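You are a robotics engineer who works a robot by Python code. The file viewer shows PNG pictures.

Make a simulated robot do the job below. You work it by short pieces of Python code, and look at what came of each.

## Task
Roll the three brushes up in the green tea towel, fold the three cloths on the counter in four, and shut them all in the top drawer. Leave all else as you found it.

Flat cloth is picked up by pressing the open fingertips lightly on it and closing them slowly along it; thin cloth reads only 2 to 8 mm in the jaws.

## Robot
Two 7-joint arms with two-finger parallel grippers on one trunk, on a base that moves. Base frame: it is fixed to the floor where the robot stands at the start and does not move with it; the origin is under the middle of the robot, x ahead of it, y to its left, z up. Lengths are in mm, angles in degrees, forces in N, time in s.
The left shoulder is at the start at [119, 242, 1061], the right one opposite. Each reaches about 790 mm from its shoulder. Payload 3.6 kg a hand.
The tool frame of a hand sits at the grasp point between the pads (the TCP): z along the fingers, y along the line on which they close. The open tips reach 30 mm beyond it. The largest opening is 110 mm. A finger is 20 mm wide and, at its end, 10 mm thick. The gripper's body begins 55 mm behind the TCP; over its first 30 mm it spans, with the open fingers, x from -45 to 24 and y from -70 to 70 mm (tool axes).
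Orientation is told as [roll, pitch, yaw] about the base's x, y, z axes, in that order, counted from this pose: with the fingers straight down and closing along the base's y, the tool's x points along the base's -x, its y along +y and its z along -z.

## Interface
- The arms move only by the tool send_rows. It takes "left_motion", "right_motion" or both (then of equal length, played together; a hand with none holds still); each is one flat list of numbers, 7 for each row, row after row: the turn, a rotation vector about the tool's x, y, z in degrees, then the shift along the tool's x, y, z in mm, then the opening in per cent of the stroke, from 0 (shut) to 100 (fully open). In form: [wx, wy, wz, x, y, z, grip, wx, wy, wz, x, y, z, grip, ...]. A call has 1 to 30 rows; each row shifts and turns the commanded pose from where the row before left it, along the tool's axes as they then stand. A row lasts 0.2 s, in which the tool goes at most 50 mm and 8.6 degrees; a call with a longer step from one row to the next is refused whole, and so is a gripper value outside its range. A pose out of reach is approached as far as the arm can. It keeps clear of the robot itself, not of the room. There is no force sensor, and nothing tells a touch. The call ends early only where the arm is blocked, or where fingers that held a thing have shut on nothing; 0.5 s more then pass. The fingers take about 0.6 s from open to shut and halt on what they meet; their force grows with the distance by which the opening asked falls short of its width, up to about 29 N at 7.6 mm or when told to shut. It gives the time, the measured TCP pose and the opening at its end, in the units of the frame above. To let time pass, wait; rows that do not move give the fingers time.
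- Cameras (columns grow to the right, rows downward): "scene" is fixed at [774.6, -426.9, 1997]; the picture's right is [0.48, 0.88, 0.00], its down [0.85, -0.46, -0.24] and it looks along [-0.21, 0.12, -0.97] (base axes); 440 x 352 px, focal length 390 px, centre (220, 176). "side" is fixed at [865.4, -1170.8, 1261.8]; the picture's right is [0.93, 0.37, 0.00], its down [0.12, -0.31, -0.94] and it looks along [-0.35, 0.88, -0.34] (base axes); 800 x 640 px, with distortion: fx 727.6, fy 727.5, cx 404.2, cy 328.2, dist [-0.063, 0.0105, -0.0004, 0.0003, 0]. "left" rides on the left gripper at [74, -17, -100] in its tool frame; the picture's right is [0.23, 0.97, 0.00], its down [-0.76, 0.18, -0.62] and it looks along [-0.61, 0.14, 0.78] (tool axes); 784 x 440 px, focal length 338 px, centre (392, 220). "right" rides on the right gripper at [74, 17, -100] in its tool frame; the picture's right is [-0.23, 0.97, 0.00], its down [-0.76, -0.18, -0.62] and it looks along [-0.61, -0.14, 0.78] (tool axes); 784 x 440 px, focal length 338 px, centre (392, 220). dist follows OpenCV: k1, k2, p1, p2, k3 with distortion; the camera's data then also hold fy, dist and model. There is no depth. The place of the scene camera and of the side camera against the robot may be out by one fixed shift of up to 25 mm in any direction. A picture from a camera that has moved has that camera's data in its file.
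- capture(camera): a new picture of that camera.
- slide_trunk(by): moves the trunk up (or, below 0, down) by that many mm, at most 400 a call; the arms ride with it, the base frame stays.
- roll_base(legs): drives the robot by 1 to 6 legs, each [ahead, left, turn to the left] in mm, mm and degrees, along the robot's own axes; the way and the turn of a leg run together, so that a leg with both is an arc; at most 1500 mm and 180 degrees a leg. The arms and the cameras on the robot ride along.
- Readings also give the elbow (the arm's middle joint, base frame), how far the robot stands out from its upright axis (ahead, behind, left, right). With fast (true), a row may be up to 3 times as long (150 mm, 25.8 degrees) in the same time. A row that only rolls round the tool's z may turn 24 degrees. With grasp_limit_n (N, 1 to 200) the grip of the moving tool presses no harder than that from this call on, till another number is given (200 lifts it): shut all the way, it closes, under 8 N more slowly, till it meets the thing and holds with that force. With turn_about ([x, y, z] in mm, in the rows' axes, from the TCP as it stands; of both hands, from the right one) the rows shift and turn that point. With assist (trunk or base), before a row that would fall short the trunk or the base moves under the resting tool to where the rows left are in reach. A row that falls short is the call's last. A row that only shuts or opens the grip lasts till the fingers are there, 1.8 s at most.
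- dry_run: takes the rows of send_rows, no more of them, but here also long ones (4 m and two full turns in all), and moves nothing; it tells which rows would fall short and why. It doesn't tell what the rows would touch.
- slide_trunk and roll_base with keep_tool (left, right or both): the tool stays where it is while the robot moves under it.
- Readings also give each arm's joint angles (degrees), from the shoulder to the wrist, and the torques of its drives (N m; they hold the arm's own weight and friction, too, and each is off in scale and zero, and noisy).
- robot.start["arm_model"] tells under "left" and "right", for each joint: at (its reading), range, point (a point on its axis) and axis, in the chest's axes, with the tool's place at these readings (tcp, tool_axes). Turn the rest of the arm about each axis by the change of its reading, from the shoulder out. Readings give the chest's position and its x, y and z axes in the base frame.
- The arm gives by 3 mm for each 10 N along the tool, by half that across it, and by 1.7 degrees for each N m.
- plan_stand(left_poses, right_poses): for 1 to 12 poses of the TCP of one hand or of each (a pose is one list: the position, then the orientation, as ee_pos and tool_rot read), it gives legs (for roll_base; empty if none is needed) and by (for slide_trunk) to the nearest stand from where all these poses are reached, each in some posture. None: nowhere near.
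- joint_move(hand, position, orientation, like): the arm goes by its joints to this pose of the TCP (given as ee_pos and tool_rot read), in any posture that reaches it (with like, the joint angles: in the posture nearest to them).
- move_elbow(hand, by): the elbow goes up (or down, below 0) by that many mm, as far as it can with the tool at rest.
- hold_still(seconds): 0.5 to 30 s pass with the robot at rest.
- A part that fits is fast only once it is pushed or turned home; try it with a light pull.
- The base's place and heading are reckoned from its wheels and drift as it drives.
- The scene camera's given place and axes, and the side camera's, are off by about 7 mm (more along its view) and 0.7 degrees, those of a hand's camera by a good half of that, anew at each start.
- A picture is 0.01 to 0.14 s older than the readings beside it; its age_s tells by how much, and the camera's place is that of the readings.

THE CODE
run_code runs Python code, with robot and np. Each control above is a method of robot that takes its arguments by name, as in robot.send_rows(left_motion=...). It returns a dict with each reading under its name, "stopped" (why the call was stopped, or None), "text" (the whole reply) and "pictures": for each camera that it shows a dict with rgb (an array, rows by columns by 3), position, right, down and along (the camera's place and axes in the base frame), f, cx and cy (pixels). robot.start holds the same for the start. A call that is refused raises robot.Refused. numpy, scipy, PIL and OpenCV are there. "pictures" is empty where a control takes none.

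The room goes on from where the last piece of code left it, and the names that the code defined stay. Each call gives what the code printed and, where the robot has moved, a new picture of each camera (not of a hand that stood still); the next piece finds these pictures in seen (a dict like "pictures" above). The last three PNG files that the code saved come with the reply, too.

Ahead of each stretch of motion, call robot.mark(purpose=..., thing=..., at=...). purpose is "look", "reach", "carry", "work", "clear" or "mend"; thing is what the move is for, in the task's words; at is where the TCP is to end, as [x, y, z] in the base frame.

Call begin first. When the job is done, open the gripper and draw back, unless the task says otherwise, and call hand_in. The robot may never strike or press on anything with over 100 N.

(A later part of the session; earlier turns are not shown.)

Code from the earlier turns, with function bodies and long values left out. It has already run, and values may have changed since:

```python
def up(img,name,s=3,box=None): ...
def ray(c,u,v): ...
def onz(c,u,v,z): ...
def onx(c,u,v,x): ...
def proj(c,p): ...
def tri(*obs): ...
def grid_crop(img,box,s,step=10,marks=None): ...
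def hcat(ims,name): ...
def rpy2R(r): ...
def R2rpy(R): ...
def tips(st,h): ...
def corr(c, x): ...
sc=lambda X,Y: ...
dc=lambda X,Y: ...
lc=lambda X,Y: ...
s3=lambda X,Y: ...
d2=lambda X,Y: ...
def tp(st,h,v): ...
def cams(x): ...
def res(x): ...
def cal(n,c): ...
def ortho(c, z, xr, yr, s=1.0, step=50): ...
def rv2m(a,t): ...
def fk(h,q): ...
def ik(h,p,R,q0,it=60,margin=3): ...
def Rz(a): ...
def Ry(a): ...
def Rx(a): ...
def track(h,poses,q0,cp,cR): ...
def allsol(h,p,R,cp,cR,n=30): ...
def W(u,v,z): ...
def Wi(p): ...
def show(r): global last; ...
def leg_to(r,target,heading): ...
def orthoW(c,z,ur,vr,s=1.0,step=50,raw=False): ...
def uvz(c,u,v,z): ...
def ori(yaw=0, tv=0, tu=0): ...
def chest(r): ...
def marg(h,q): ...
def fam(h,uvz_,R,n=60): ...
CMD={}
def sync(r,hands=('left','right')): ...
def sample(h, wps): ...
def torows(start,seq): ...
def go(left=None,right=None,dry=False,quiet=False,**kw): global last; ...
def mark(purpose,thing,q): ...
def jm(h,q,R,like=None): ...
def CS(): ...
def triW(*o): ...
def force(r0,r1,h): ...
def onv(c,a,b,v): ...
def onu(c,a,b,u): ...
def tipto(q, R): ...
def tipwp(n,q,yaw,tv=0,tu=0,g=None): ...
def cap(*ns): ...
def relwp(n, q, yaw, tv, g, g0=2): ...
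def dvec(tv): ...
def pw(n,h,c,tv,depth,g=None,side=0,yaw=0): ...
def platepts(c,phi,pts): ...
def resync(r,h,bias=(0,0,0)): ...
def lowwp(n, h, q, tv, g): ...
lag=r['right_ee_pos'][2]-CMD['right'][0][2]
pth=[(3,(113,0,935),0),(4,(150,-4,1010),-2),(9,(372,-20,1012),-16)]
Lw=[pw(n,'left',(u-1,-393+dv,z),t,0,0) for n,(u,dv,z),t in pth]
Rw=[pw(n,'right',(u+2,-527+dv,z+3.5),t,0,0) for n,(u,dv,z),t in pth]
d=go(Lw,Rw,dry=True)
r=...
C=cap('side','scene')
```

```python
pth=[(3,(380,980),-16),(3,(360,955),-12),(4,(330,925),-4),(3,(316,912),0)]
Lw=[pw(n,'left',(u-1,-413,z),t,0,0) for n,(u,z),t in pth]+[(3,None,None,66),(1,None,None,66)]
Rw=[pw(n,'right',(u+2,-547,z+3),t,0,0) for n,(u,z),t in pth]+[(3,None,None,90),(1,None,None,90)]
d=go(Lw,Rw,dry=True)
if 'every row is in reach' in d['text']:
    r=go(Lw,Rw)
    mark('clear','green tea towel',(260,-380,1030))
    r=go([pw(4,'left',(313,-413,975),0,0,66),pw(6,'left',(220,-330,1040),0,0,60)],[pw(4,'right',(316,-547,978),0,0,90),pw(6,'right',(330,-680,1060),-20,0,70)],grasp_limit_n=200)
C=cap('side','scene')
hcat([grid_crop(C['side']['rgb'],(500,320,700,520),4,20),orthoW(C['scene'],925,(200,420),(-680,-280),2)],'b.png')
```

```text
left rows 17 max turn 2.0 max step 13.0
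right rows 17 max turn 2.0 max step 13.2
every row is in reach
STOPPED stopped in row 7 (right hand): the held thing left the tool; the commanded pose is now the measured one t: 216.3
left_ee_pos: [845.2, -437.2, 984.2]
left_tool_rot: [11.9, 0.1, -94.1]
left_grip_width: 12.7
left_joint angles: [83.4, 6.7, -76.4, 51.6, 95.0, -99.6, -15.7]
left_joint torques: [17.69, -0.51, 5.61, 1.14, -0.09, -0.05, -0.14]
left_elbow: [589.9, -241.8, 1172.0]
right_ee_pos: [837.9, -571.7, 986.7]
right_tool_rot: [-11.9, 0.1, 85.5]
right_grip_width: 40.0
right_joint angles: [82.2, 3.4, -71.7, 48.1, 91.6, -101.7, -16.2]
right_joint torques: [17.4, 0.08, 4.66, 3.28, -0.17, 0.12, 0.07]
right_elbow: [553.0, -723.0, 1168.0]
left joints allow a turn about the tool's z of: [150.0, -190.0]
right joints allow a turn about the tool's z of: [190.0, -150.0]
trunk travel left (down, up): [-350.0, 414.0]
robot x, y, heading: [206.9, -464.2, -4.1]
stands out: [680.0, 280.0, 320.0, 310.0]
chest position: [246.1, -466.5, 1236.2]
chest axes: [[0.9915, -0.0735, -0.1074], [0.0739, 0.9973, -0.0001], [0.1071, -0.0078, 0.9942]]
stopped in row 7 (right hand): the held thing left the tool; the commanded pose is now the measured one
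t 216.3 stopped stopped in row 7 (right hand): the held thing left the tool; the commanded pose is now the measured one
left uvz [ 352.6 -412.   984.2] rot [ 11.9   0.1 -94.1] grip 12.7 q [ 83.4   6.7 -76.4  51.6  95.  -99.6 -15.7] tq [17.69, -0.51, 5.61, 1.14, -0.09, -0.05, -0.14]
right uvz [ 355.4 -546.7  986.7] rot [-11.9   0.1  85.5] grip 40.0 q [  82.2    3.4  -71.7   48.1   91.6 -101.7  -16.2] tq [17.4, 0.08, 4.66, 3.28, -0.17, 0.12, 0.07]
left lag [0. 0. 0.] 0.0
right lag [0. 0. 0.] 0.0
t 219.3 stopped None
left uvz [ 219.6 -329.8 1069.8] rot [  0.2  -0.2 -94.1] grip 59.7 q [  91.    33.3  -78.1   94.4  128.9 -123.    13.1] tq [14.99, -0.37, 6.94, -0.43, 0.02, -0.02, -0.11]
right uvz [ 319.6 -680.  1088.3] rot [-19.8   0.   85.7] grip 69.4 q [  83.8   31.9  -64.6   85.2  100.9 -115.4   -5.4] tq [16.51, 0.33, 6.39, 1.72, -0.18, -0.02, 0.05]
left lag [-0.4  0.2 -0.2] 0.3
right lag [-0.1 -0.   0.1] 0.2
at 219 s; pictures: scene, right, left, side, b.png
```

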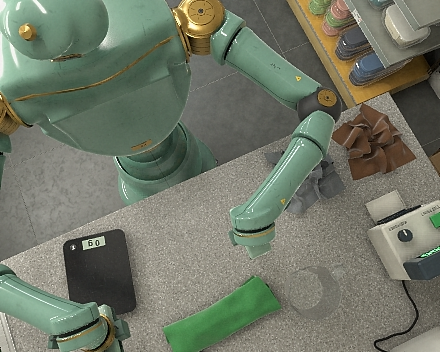

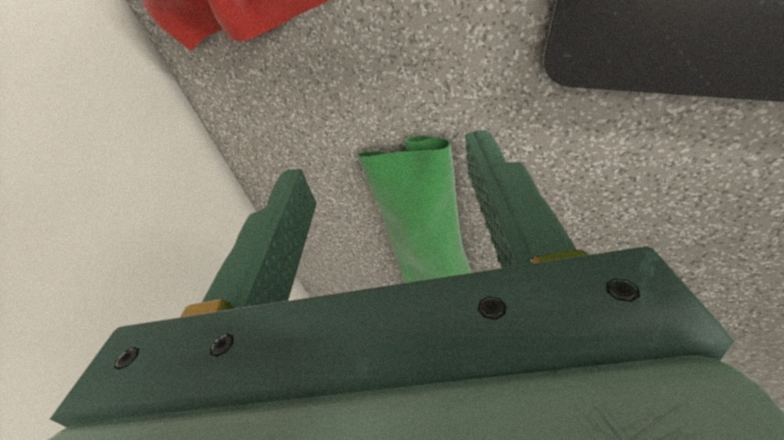

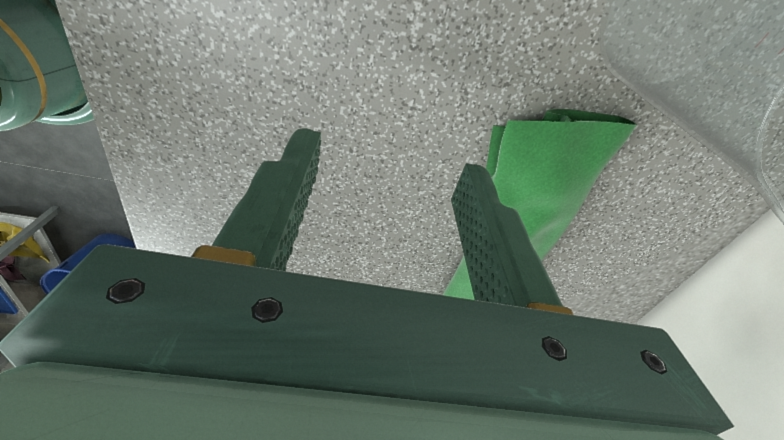

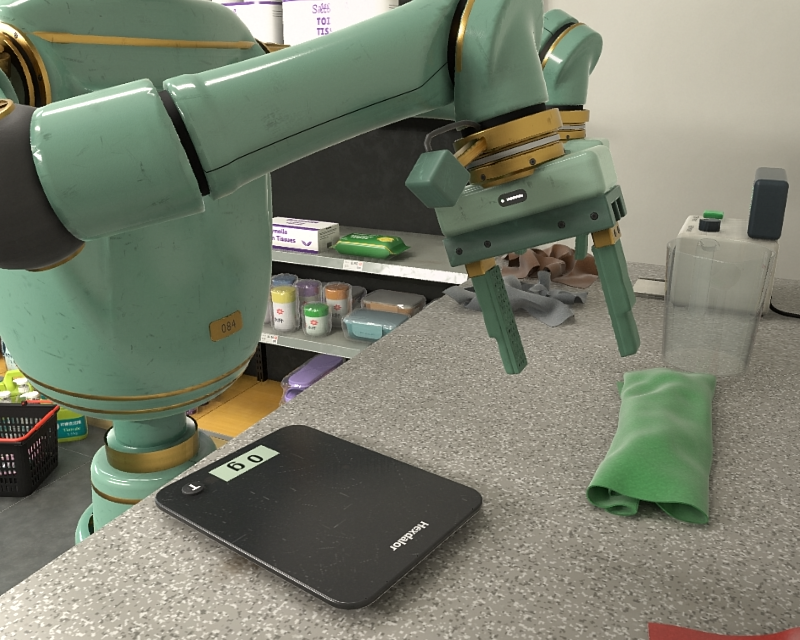

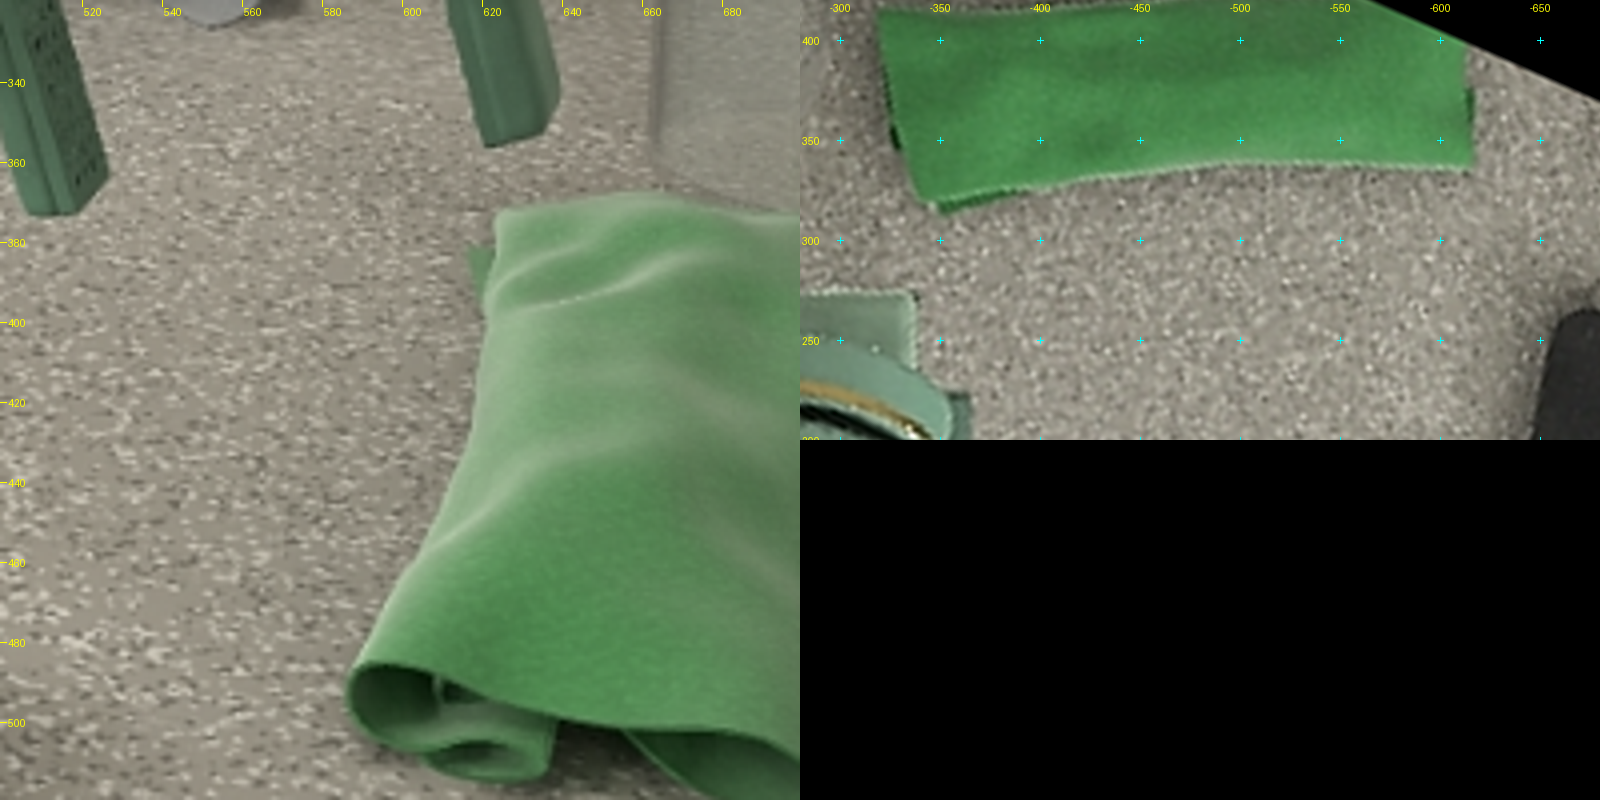

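```python
mark('mend','green tea towel',(340,-418,945))
Lw=[pw(6,'left',(380,-410,1000),-28,0,20),pw(4,'left',(452,-418,962),-40,0,0),pw(3,'left',(452,-418,917),-40,0,0)]
Rw=[pw(6,'right',(400,-565,1010),-32,0,20),pw(4,'right',(456,-545,965),-40,0,0),pw(3,'right',(456,-545,920),-40,0,0)]
d=go(Lw,Rw,dry=True)
if 'every row is in reach' in d['text']: r=go(Lw,Rw)
```

```text
left rows 13 max turn 4.7 max step 35.6
right rows 13 max turn 2.0 max step 29.5
every row is in reach
t 222.5 stopped None
left uvz [ 432.9 -418.6  940. ] rot [ 40.    0.2 -94.4] grip 0.0 q [ 75.9   2.2 -76.9  42.1  54.4 -63.1 -22.5] tq [17.34, -0.51, 4.16, 2.16, -0.32, 0.17, -0.11]
right uvz [ 436.1 -545.   943.5] rot [-39.9   0.   85.9] grip 0.0 q [ 75.5  -0.4 -73.   38.7  52.5 -63.3 -24.8] tq [18.06, -0.16, 3.73, 4.04, -0.37, 0.2, 0.01]
left lag [ 0.2 -0.6  0. ] 0.2
right lag [-0.6  0.   0.5] 0.2
at 222 s; pictures: scene, right, left, side
```

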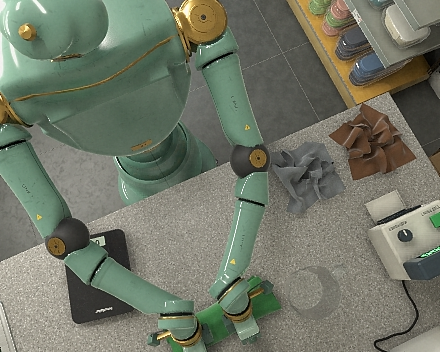

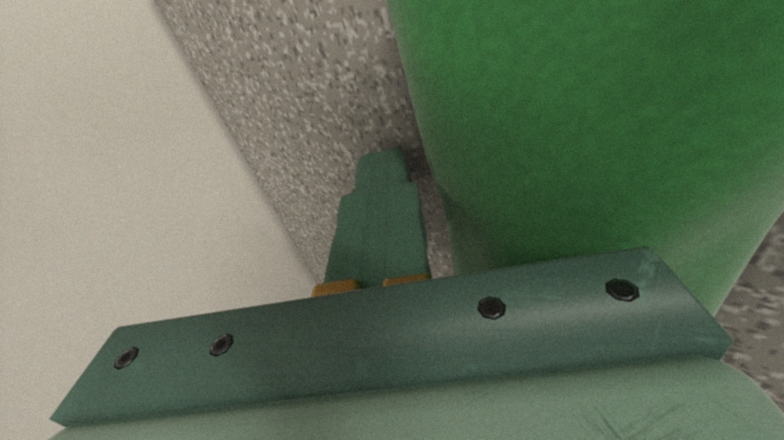

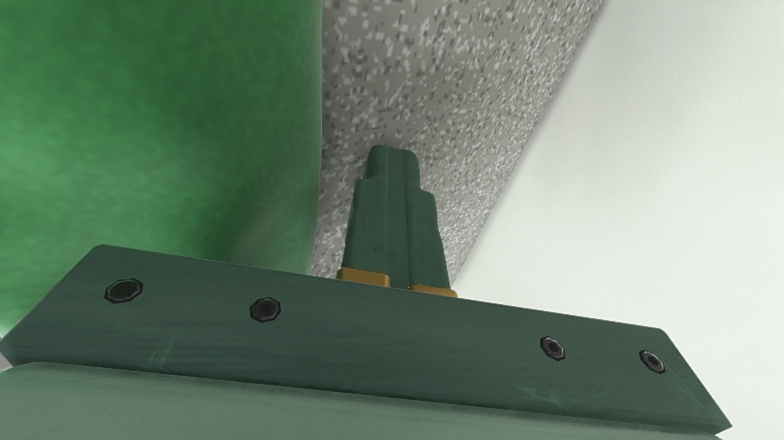

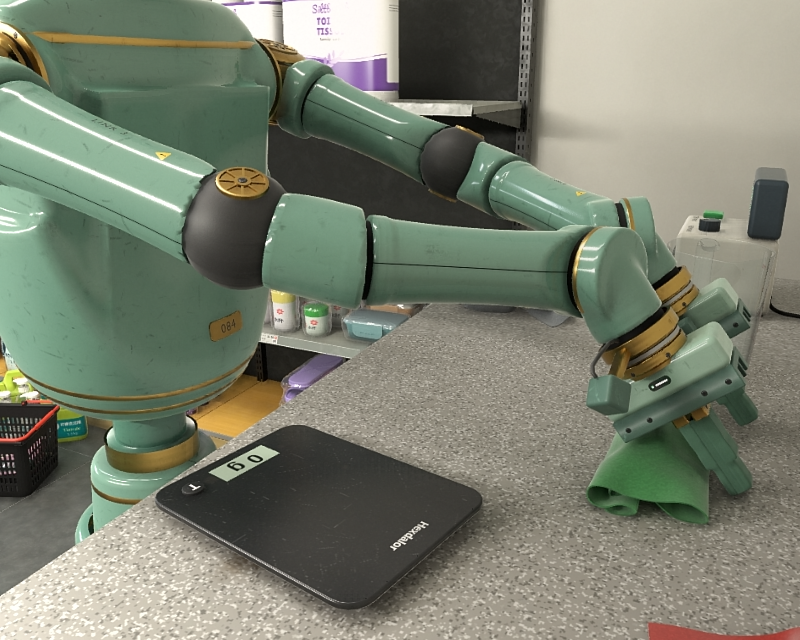

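```python
import inspect
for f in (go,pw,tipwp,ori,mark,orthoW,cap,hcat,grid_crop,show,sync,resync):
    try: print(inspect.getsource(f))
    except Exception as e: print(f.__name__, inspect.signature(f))
from PIL import Image
c=cap('scene','side','left','right')
print(type(c), c.keys() if isinstance(c,dict) else len(c))
```

```text
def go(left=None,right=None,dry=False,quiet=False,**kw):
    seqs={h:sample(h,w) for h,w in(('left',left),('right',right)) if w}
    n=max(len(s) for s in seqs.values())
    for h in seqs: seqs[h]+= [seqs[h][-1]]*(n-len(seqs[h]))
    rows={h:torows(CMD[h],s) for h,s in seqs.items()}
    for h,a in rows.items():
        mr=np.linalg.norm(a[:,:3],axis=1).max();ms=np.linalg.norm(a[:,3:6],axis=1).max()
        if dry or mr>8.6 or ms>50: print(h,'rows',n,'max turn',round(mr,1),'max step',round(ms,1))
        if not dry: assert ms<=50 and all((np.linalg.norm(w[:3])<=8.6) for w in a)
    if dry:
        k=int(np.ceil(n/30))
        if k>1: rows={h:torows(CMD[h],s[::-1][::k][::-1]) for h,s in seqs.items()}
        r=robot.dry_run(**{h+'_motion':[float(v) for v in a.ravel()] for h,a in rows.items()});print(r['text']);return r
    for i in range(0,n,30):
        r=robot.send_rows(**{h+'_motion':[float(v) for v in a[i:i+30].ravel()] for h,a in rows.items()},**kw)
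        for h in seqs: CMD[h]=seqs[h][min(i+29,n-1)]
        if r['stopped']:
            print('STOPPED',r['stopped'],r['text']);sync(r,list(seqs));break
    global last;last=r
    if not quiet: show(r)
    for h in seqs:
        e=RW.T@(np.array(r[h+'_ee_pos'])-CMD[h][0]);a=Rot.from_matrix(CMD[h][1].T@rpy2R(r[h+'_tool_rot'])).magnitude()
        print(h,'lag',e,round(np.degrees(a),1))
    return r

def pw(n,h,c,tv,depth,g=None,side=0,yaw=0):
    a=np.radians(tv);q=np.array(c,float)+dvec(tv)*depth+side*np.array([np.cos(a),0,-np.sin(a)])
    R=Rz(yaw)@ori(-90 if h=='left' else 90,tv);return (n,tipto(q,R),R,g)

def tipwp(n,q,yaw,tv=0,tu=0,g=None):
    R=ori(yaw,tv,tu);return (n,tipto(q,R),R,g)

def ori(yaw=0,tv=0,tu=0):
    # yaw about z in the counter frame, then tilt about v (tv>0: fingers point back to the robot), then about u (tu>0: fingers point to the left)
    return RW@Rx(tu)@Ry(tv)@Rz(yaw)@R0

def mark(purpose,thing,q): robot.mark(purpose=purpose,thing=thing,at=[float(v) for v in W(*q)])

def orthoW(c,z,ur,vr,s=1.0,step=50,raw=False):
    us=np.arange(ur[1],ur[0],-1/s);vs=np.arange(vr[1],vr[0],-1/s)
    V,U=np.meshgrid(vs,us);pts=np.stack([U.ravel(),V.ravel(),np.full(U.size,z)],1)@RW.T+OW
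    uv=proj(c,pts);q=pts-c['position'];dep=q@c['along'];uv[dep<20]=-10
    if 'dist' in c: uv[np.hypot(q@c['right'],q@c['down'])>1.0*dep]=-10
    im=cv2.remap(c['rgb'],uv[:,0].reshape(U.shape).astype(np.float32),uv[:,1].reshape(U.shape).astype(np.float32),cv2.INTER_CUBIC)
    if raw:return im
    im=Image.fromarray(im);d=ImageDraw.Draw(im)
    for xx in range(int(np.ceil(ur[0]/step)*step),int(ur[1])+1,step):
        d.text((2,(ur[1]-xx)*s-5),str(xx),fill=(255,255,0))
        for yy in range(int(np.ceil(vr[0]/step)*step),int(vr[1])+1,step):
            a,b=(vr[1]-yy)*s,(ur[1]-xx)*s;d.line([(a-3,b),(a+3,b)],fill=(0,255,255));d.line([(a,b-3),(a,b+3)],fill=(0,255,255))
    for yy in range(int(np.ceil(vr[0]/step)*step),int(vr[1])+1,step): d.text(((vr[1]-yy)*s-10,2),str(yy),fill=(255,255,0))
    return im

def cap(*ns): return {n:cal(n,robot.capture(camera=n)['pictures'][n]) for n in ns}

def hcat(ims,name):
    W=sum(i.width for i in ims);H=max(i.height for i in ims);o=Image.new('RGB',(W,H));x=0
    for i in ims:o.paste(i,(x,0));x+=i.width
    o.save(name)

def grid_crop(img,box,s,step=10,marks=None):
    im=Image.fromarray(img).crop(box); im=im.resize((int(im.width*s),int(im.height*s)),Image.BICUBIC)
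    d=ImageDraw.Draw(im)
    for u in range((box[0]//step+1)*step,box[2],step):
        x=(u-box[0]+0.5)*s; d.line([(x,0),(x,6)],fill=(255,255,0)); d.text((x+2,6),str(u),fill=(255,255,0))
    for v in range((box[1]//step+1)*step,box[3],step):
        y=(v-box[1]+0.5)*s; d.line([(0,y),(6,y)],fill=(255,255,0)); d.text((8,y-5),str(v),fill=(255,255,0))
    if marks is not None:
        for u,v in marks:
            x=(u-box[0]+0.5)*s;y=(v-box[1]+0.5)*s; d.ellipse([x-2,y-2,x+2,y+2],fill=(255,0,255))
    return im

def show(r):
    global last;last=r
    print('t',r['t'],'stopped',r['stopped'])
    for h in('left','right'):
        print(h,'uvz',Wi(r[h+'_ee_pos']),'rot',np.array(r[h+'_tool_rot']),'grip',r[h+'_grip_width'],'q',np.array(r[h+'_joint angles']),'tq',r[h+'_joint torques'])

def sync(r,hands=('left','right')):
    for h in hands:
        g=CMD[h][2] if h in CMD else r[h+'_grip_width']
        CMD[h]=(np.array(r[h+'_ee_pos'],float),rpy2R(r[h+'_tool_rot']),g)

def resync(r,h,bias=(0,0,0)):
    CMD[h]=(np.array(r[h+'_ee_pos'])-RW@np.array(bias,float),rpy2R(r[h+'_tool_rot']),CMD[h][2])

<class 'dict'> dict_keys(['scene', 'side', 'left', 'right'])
at 222 s; pictures: none, as the robot has not moved
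```

```python
from PIL import Image
c=cap('scene','side','left','right')
hcat([Image.fromarray(c['scene']['rgb']).resize((880,704),Image.BICUBIC),Image.fromarray(c['side']['rgb'])],'a.png')
hcat([Image.fromarray(c['left']['rgb']),Image.fromarray(c['right']['rgb'])],'b.png')
hcat([orthoW(c['scene'],915,(0,620),(-950,240),1.0),],'c.png')
for h in ('left','right'): print(h,Wi(CMD[h][0]),CMD[h][2])
show(last)
```

```text
left [ 432.7 -418.   940. ] 0.0
right [ 436.7 -545.   943. ] 0.0
t 222.5 stopped None
left uvz [ 432.9 -418.6  940. ] rot [ 40.    0.2 -94.4] grip 0.0 q [ 75.9   2.2 -76.9  42.1  54.4 -63.1 -22.5] tq [17.34, -0.51, 4.16, 2.16, -0.32, 0.17, -0.11]
right uvz [ 436.1 -545.   943.5] rot [-39.9   0.   85.9] grip 0.0 q [ 75.5  -0.4 -73.   38.7  52.5 -63.3 -24.8] tq [18.06, -0.16, 3.73, 4.04, -0.37, 0.2, 0.01]
at 222 s; pictures: a.png, b.png, c.png
```

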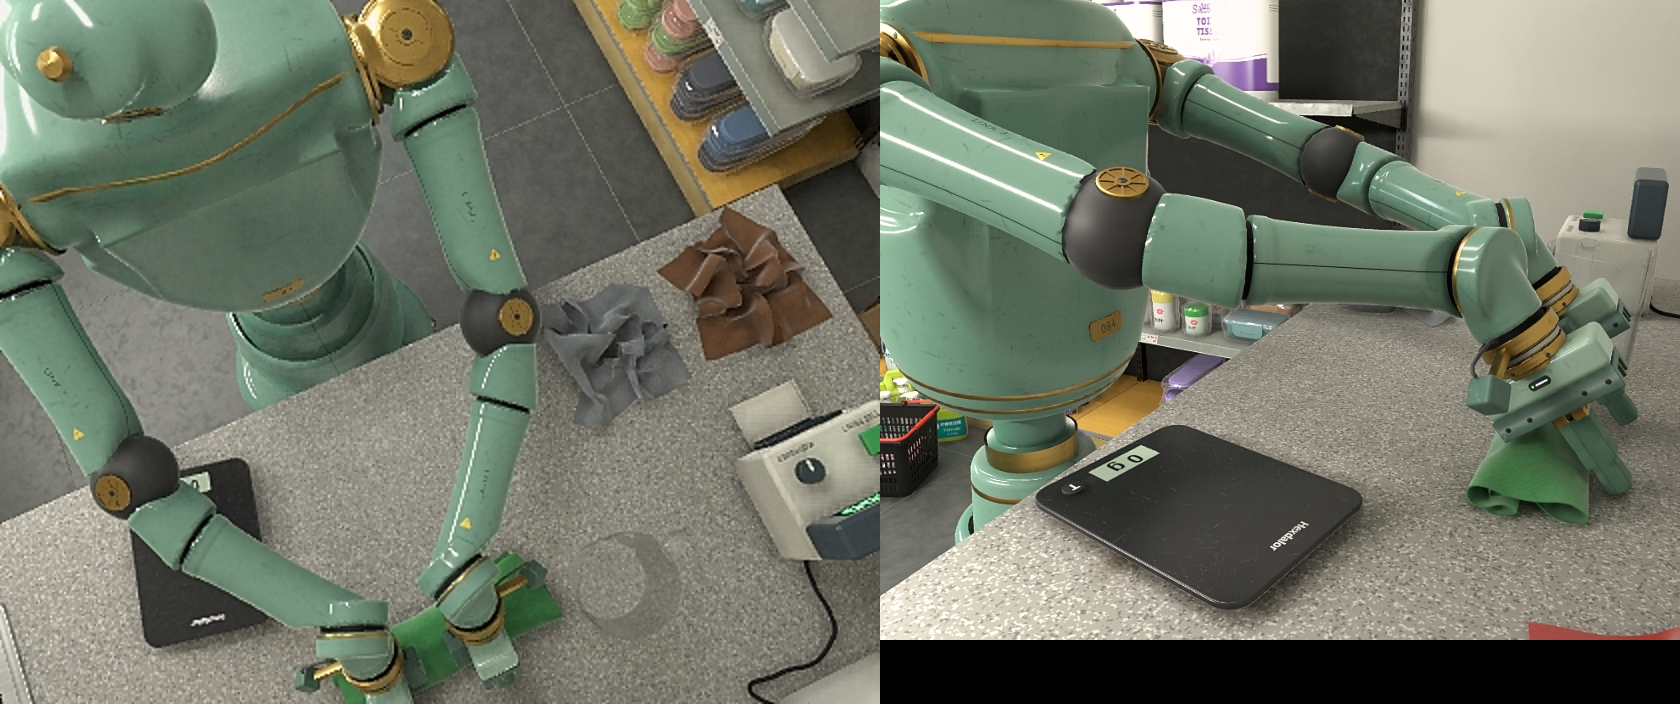

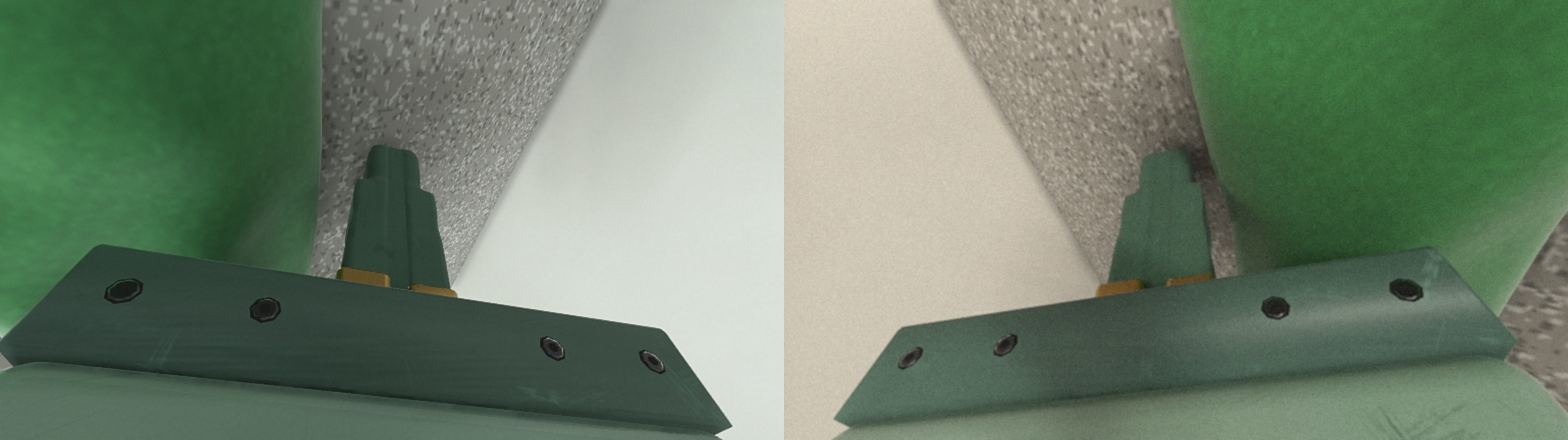

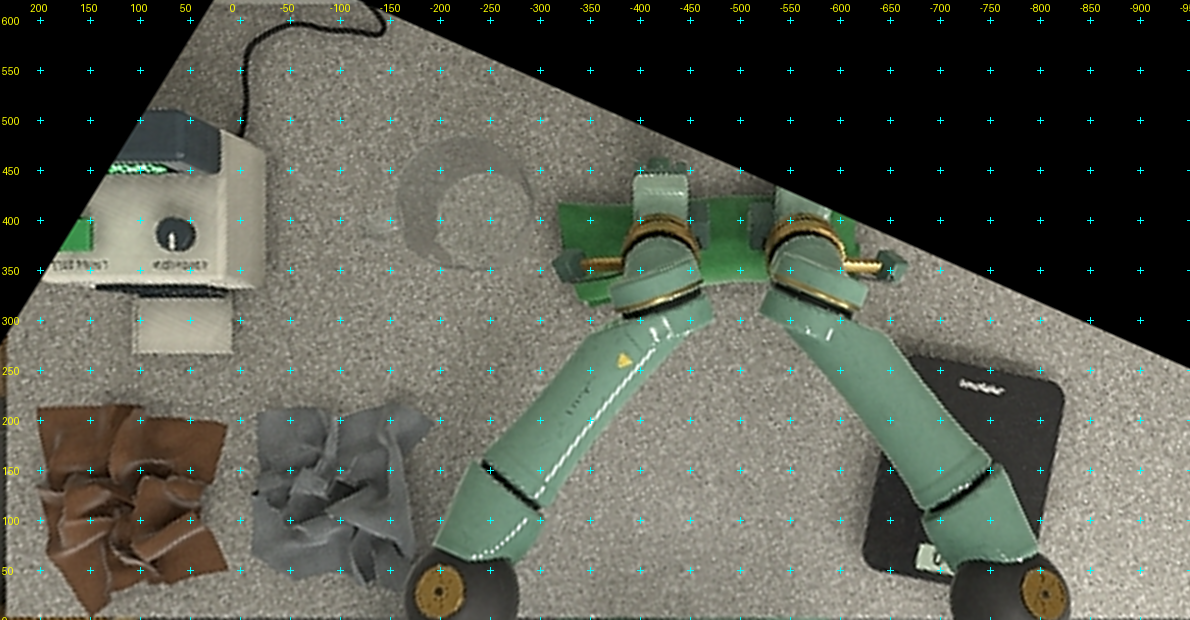

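```python
im=grid_crop(c['side']['rgb'],(560,400,760,560),6,20);im.save('a.png')
for p in [(588,495),(600,512),(640,520),(705,522),(700,490)]:
    print(p,onv(c['side'],*p,-615))
```

```text
(588, 495) [ 338.3 -615.   914.6]
(600, 512) [ 349.3 -615.   901.3]
(640, 520) [ 381.1 -615.   902.5]
(705, 522) [ 429.1 -615.   913.8]
(700, 490) [ 421.9 -615.   940.5]
at 222 s; pictures: a.png
```

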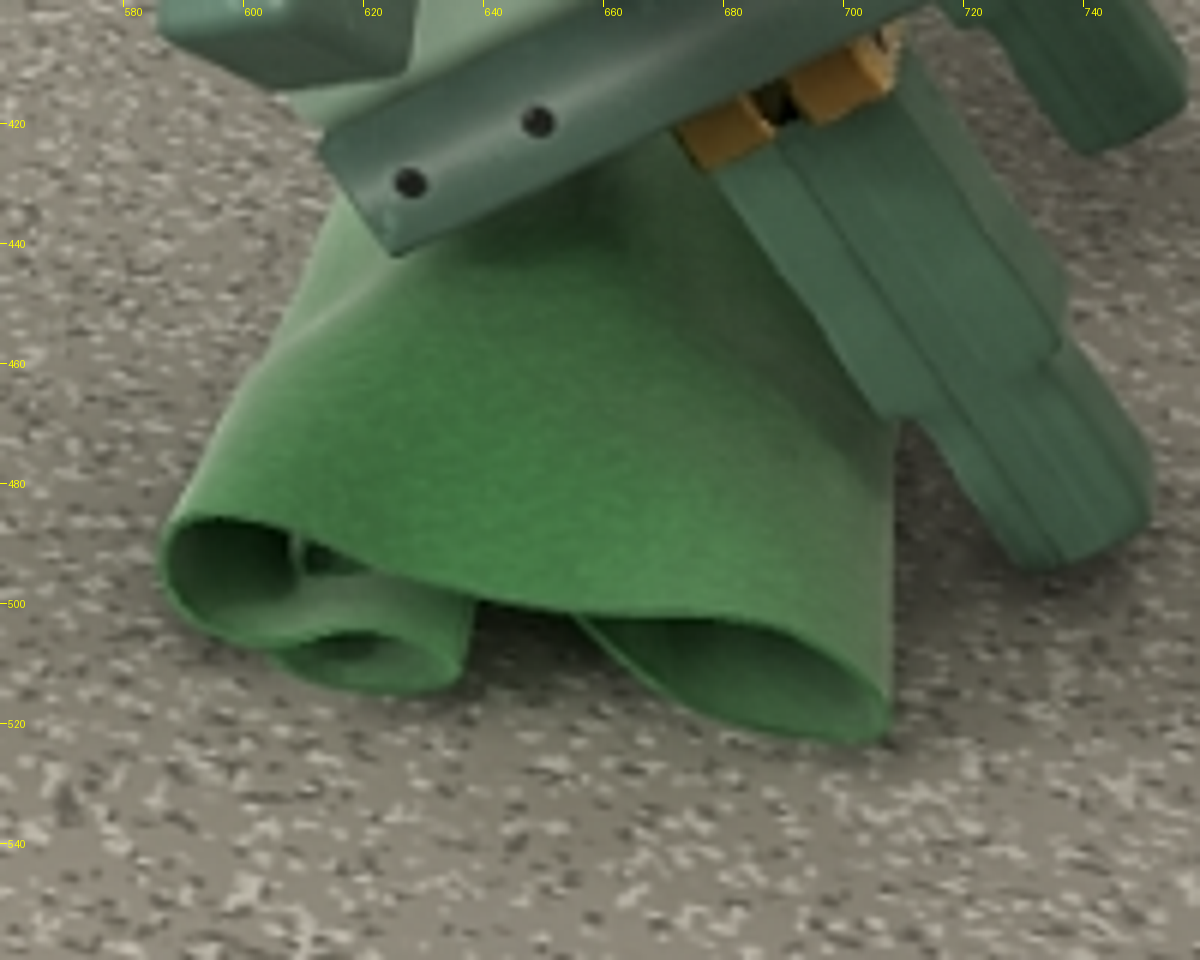

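```python
def rk(h,pts):
    du,dz,v=(0,0,-418) if h=='left' else (4,3,-545)
    return [pw(n,h,(u+du,v,z+dz),tv,0,0) for n,u,z,tv in pts]
pts=[(4,412,915,-30),(6,355,912,-10)]
L,R_=rk('left',pts),rk('right',pts)
d=go(left=L,right=R_,dry=True)
if 'every row is in reach' in d['text']:
    mark('work','roll the brushes up in the green tea towel',L[-1][1])
    r=go(left=L,right=R_)
    c=cap('scene','side','left','right')
    hcat([grid_crop(c['side']['rgb'],(480,380,720,560),4,20),orthoW(c['scene'],915,(200,480),(-660,-280),2.0)],'a.png')
```

```text
left rows 10 max turn 3.3 max step 10.9
right rows 10 max turn 3.3 max step 10.9
every row is in reach
t 224.9 stopped None
left uvz [ 349.  -418.6  941.9] rot [ 10.   -0.1 -94.5] grip 0.0 q [ 76.6   2.5 -67.7  45.3  85.7 -99.4 -20.6] tq [16.83, -1.2, 4.55, 1.94, -0.01, 0.11, -0.15]
right uvz [ 354.  -544.8  945. ] rot [-10.    0.   85.7] grip 0.0 q [ 76.9  -0.7 -64.7  40.7  83.  -99.7 -22.2] tq [17.18, -0.58, 3.61, 4.37, -0.01, 0.0, 0.06]
left lag [-0.8 -0.6  0.4] 0.2
right lag [0.3 0.2 0.5] 0.0
at 225 s; pictures: scene, right, left, side, a.png
```

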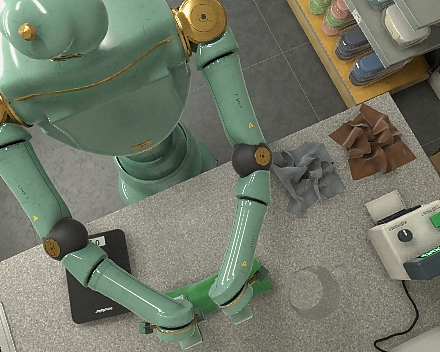

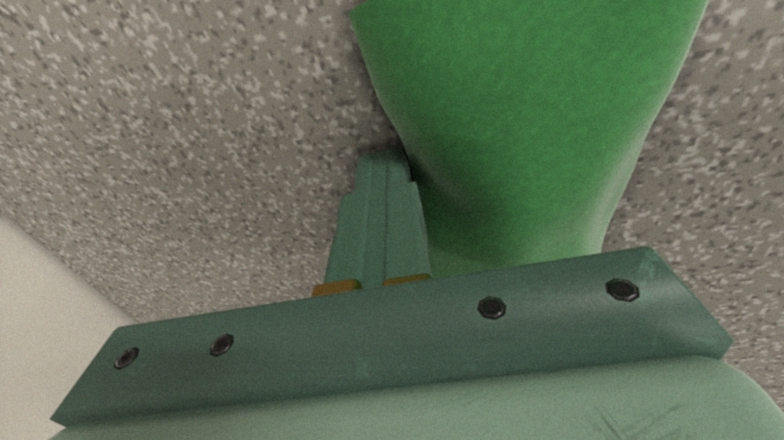

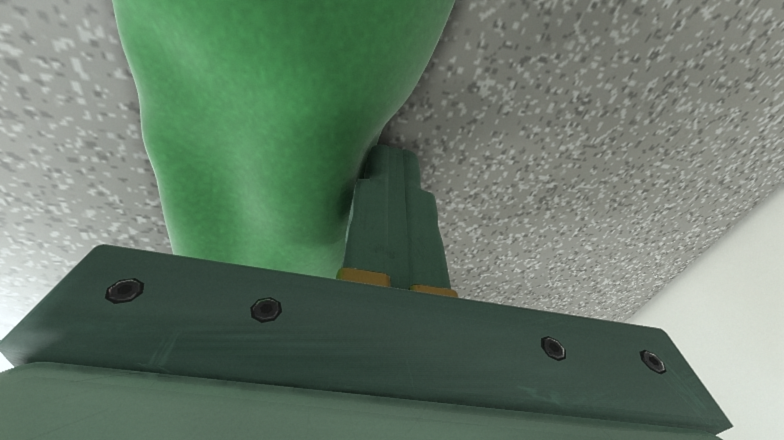

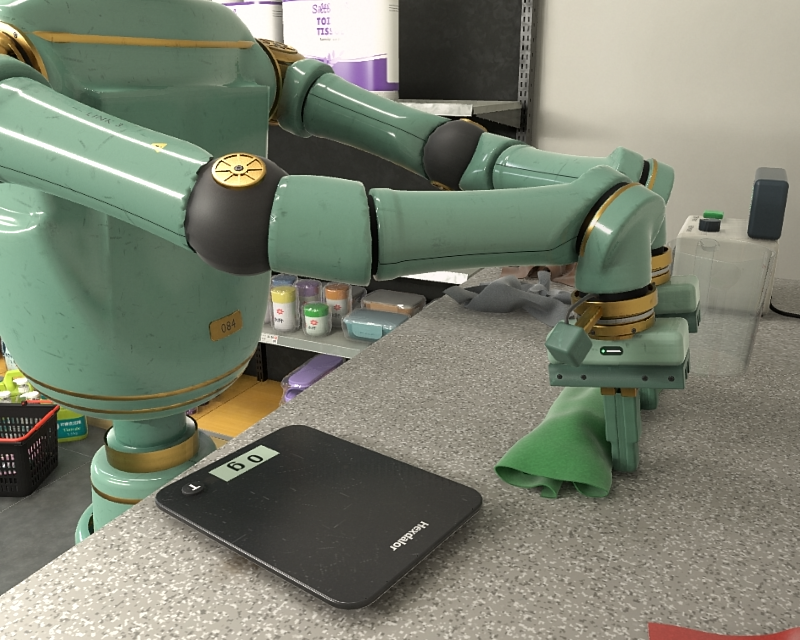

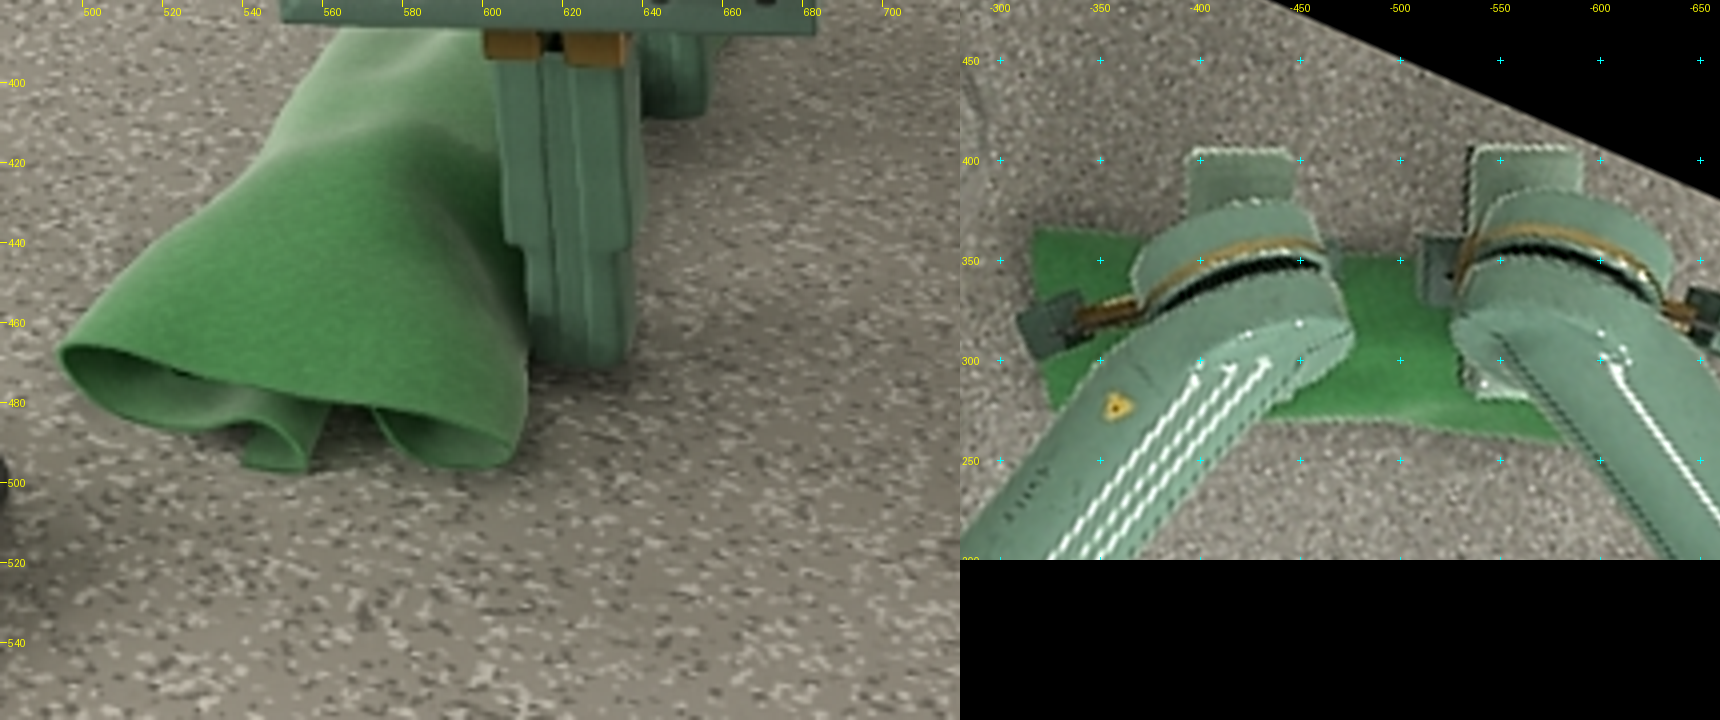

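```python
pts=[(7,232,910.5,0)]
L,R_=rk('left',pts),rk('right',pts)
L+=[pw(2,'left',(238,-412,950),0,0,10),pw(5,'left',(200,-345,985),5,0,70)]
R_+=[pw(2,'right',(242,-550,953),0,0,10),pw(5,'right',(204,-598,988),5,0,70)]
d=go(left=L,right=R_,dry=True)
if 'every row is in reach' in d['text']:
    mark('work','roll the brushes up in the green tea towel',L[0][1])
    r=go(left=L[:1],right=R_[:1],quiet=True)
    mark('reach','the two ends of the rolled tea towel',L[-1][1])
    r=go(left=L[1:],right=R_[1:])
    c=cap('scene','side','left','right')
    hcat([grid_crop(c['side']['rgb'],(360,330,600,510),4,20),orthoW(c['scene'],915,(60,340),(-660,-280),2.0)],'a.png')
    hcat([orthoW(c['left'],915,(100,280),(-520,-290),3.5,25),orthoW(c['right'],915,(100,280),(-650,-420),3.5,25)],'b.png')
```

```text
left rows 14 max turn 1.4 max step 22.6
right rows 14 max turn 1.4 max step 22.6
every row is in reach
left lag [-0.8  0.3 -0.1] 0.3
right lag [-0.5 -0.3  0.5] 0.2
t 228.6 stopped None
left uvz [ 202.1 -344.5 1014.7] rot [ -4.9   0.  -94.2] grip 69.9 q [  81.7   30.6  -75.3   93.5  126.  -124.7   14.8] tq [14.85, -0.09, 6.76, 0.51, 0.17, -0.05, -0.12]
right uvz [ 205.8 -598.1 1018.6] rot [ 5.   0.1 85.6] grip 69.9 q [  79.6   24.8  -71.3   90.2  126.6 -130.5   19.9] tq [15.88, 0.04, 6.32, 1.76, 0.22, -0.05, -0.01]
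left lag [-0.5  0.5 -0.2] 0.1
right lag [-0.8 -0.1  0.7] 0.2
at 229 s; pictures: scene, right, left, side, a.png, b.png
```

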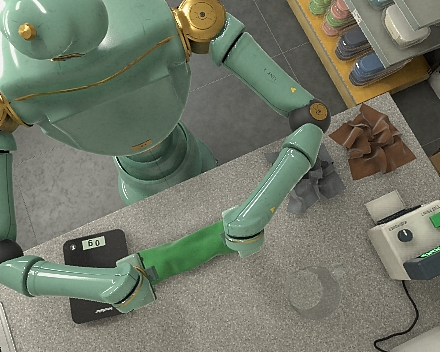

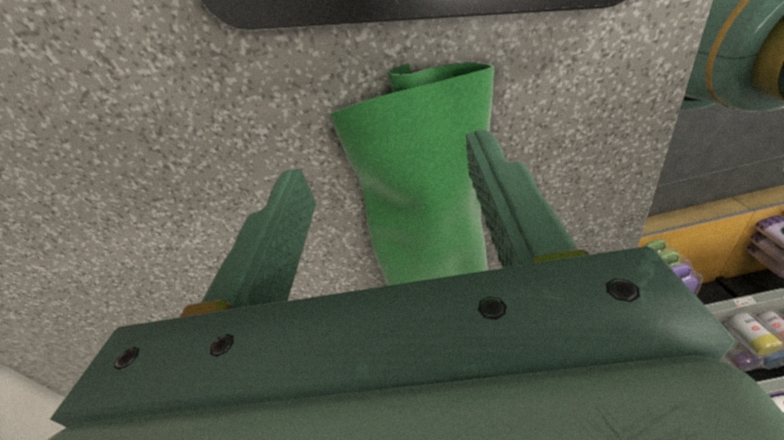

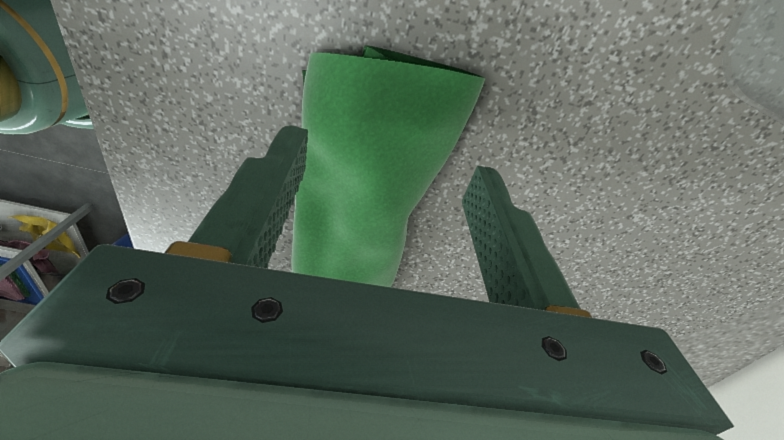

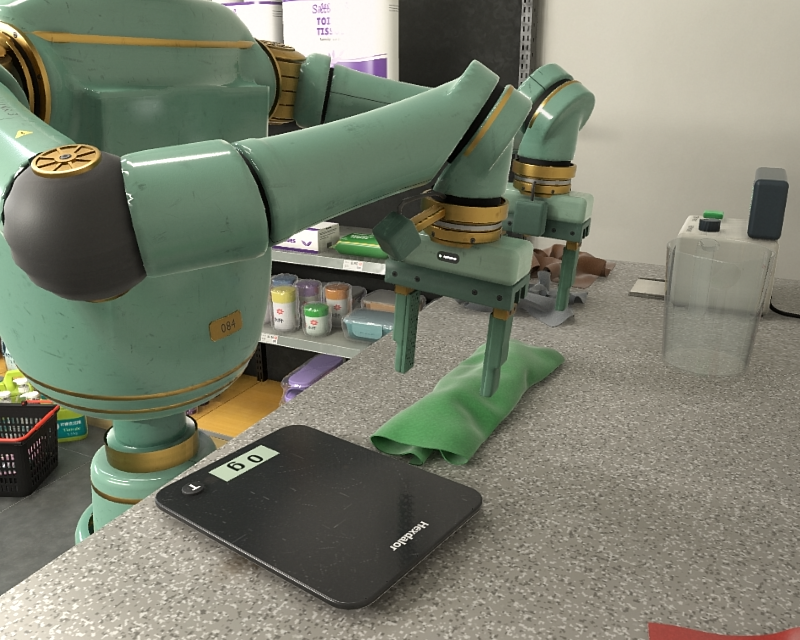

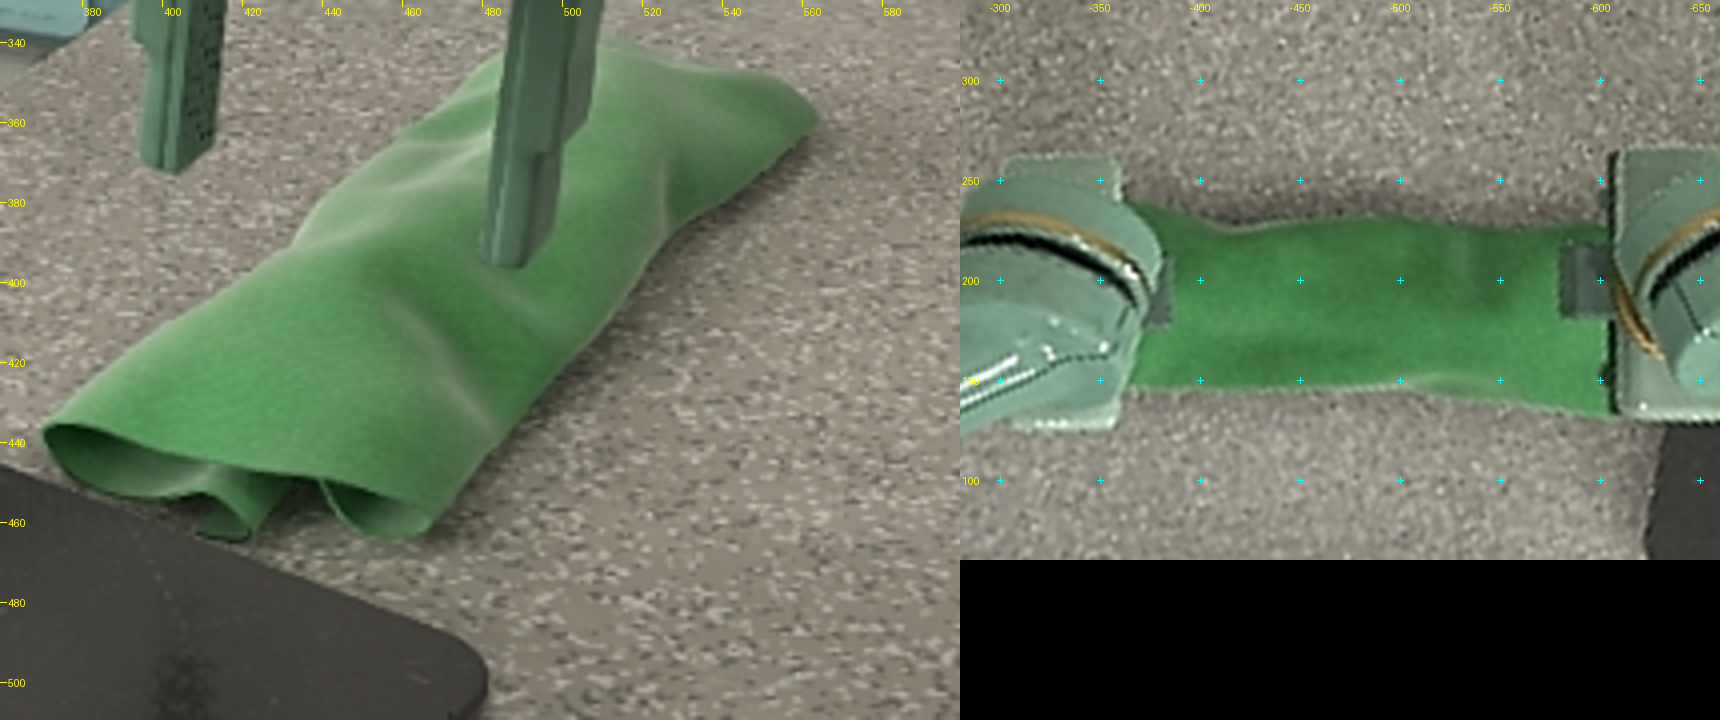

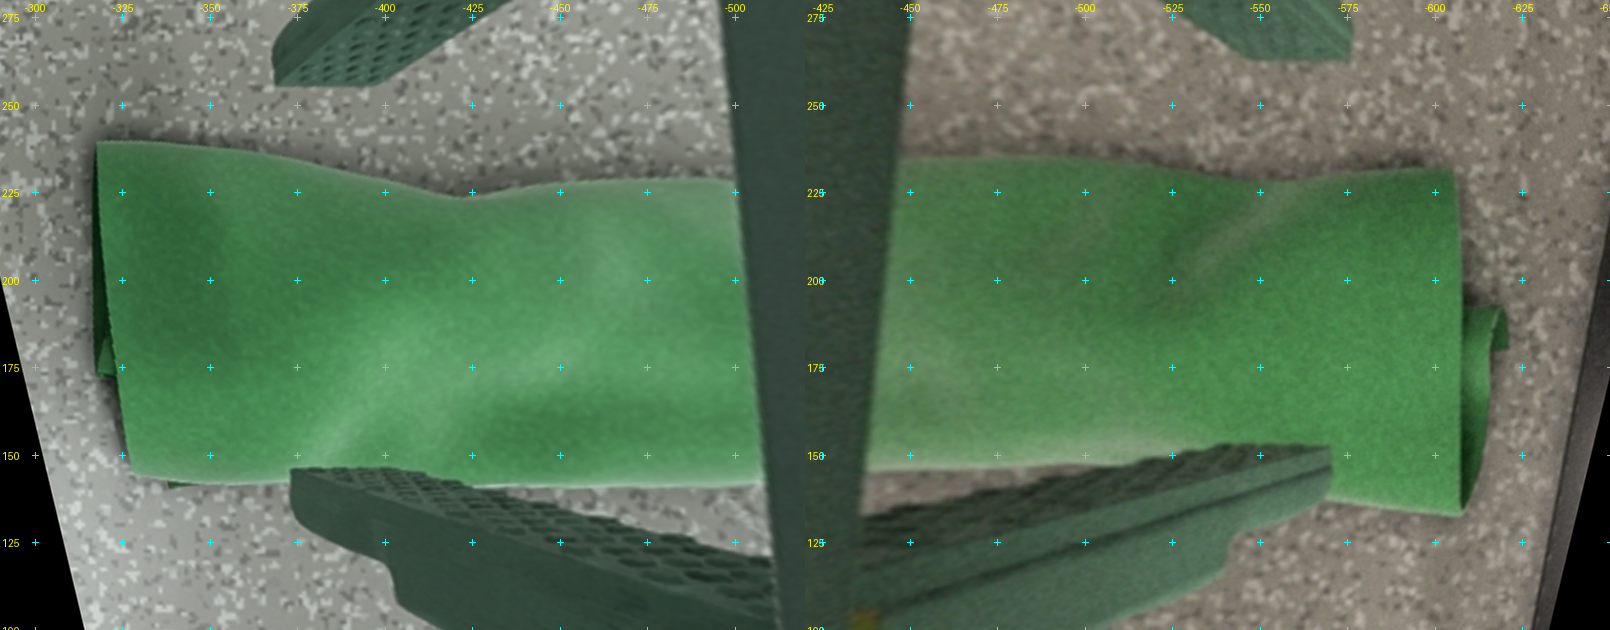

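```python
def enh(a,g=0.6): return (255*(a/255.)**g).astype(np.uint8)
grid_crop(enh(c['side']['rgb']),(365,420,480,475),13,10).save('a.png')
hcat([grid_crop(enh(c['left']['rgb']),(290,30,495,110),7,20)],'b.png')
hcat([grid_crop(enh(c['right']['rgb']),(320,50,505,130),7,20)],'c.png')
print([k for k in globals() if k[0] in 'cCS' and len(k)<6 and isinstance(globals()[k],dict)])
```

```text
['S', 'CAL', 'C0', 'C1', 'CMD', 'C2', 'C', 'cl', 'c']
at 229 s; pictures: a.png, b.png, c.png
```

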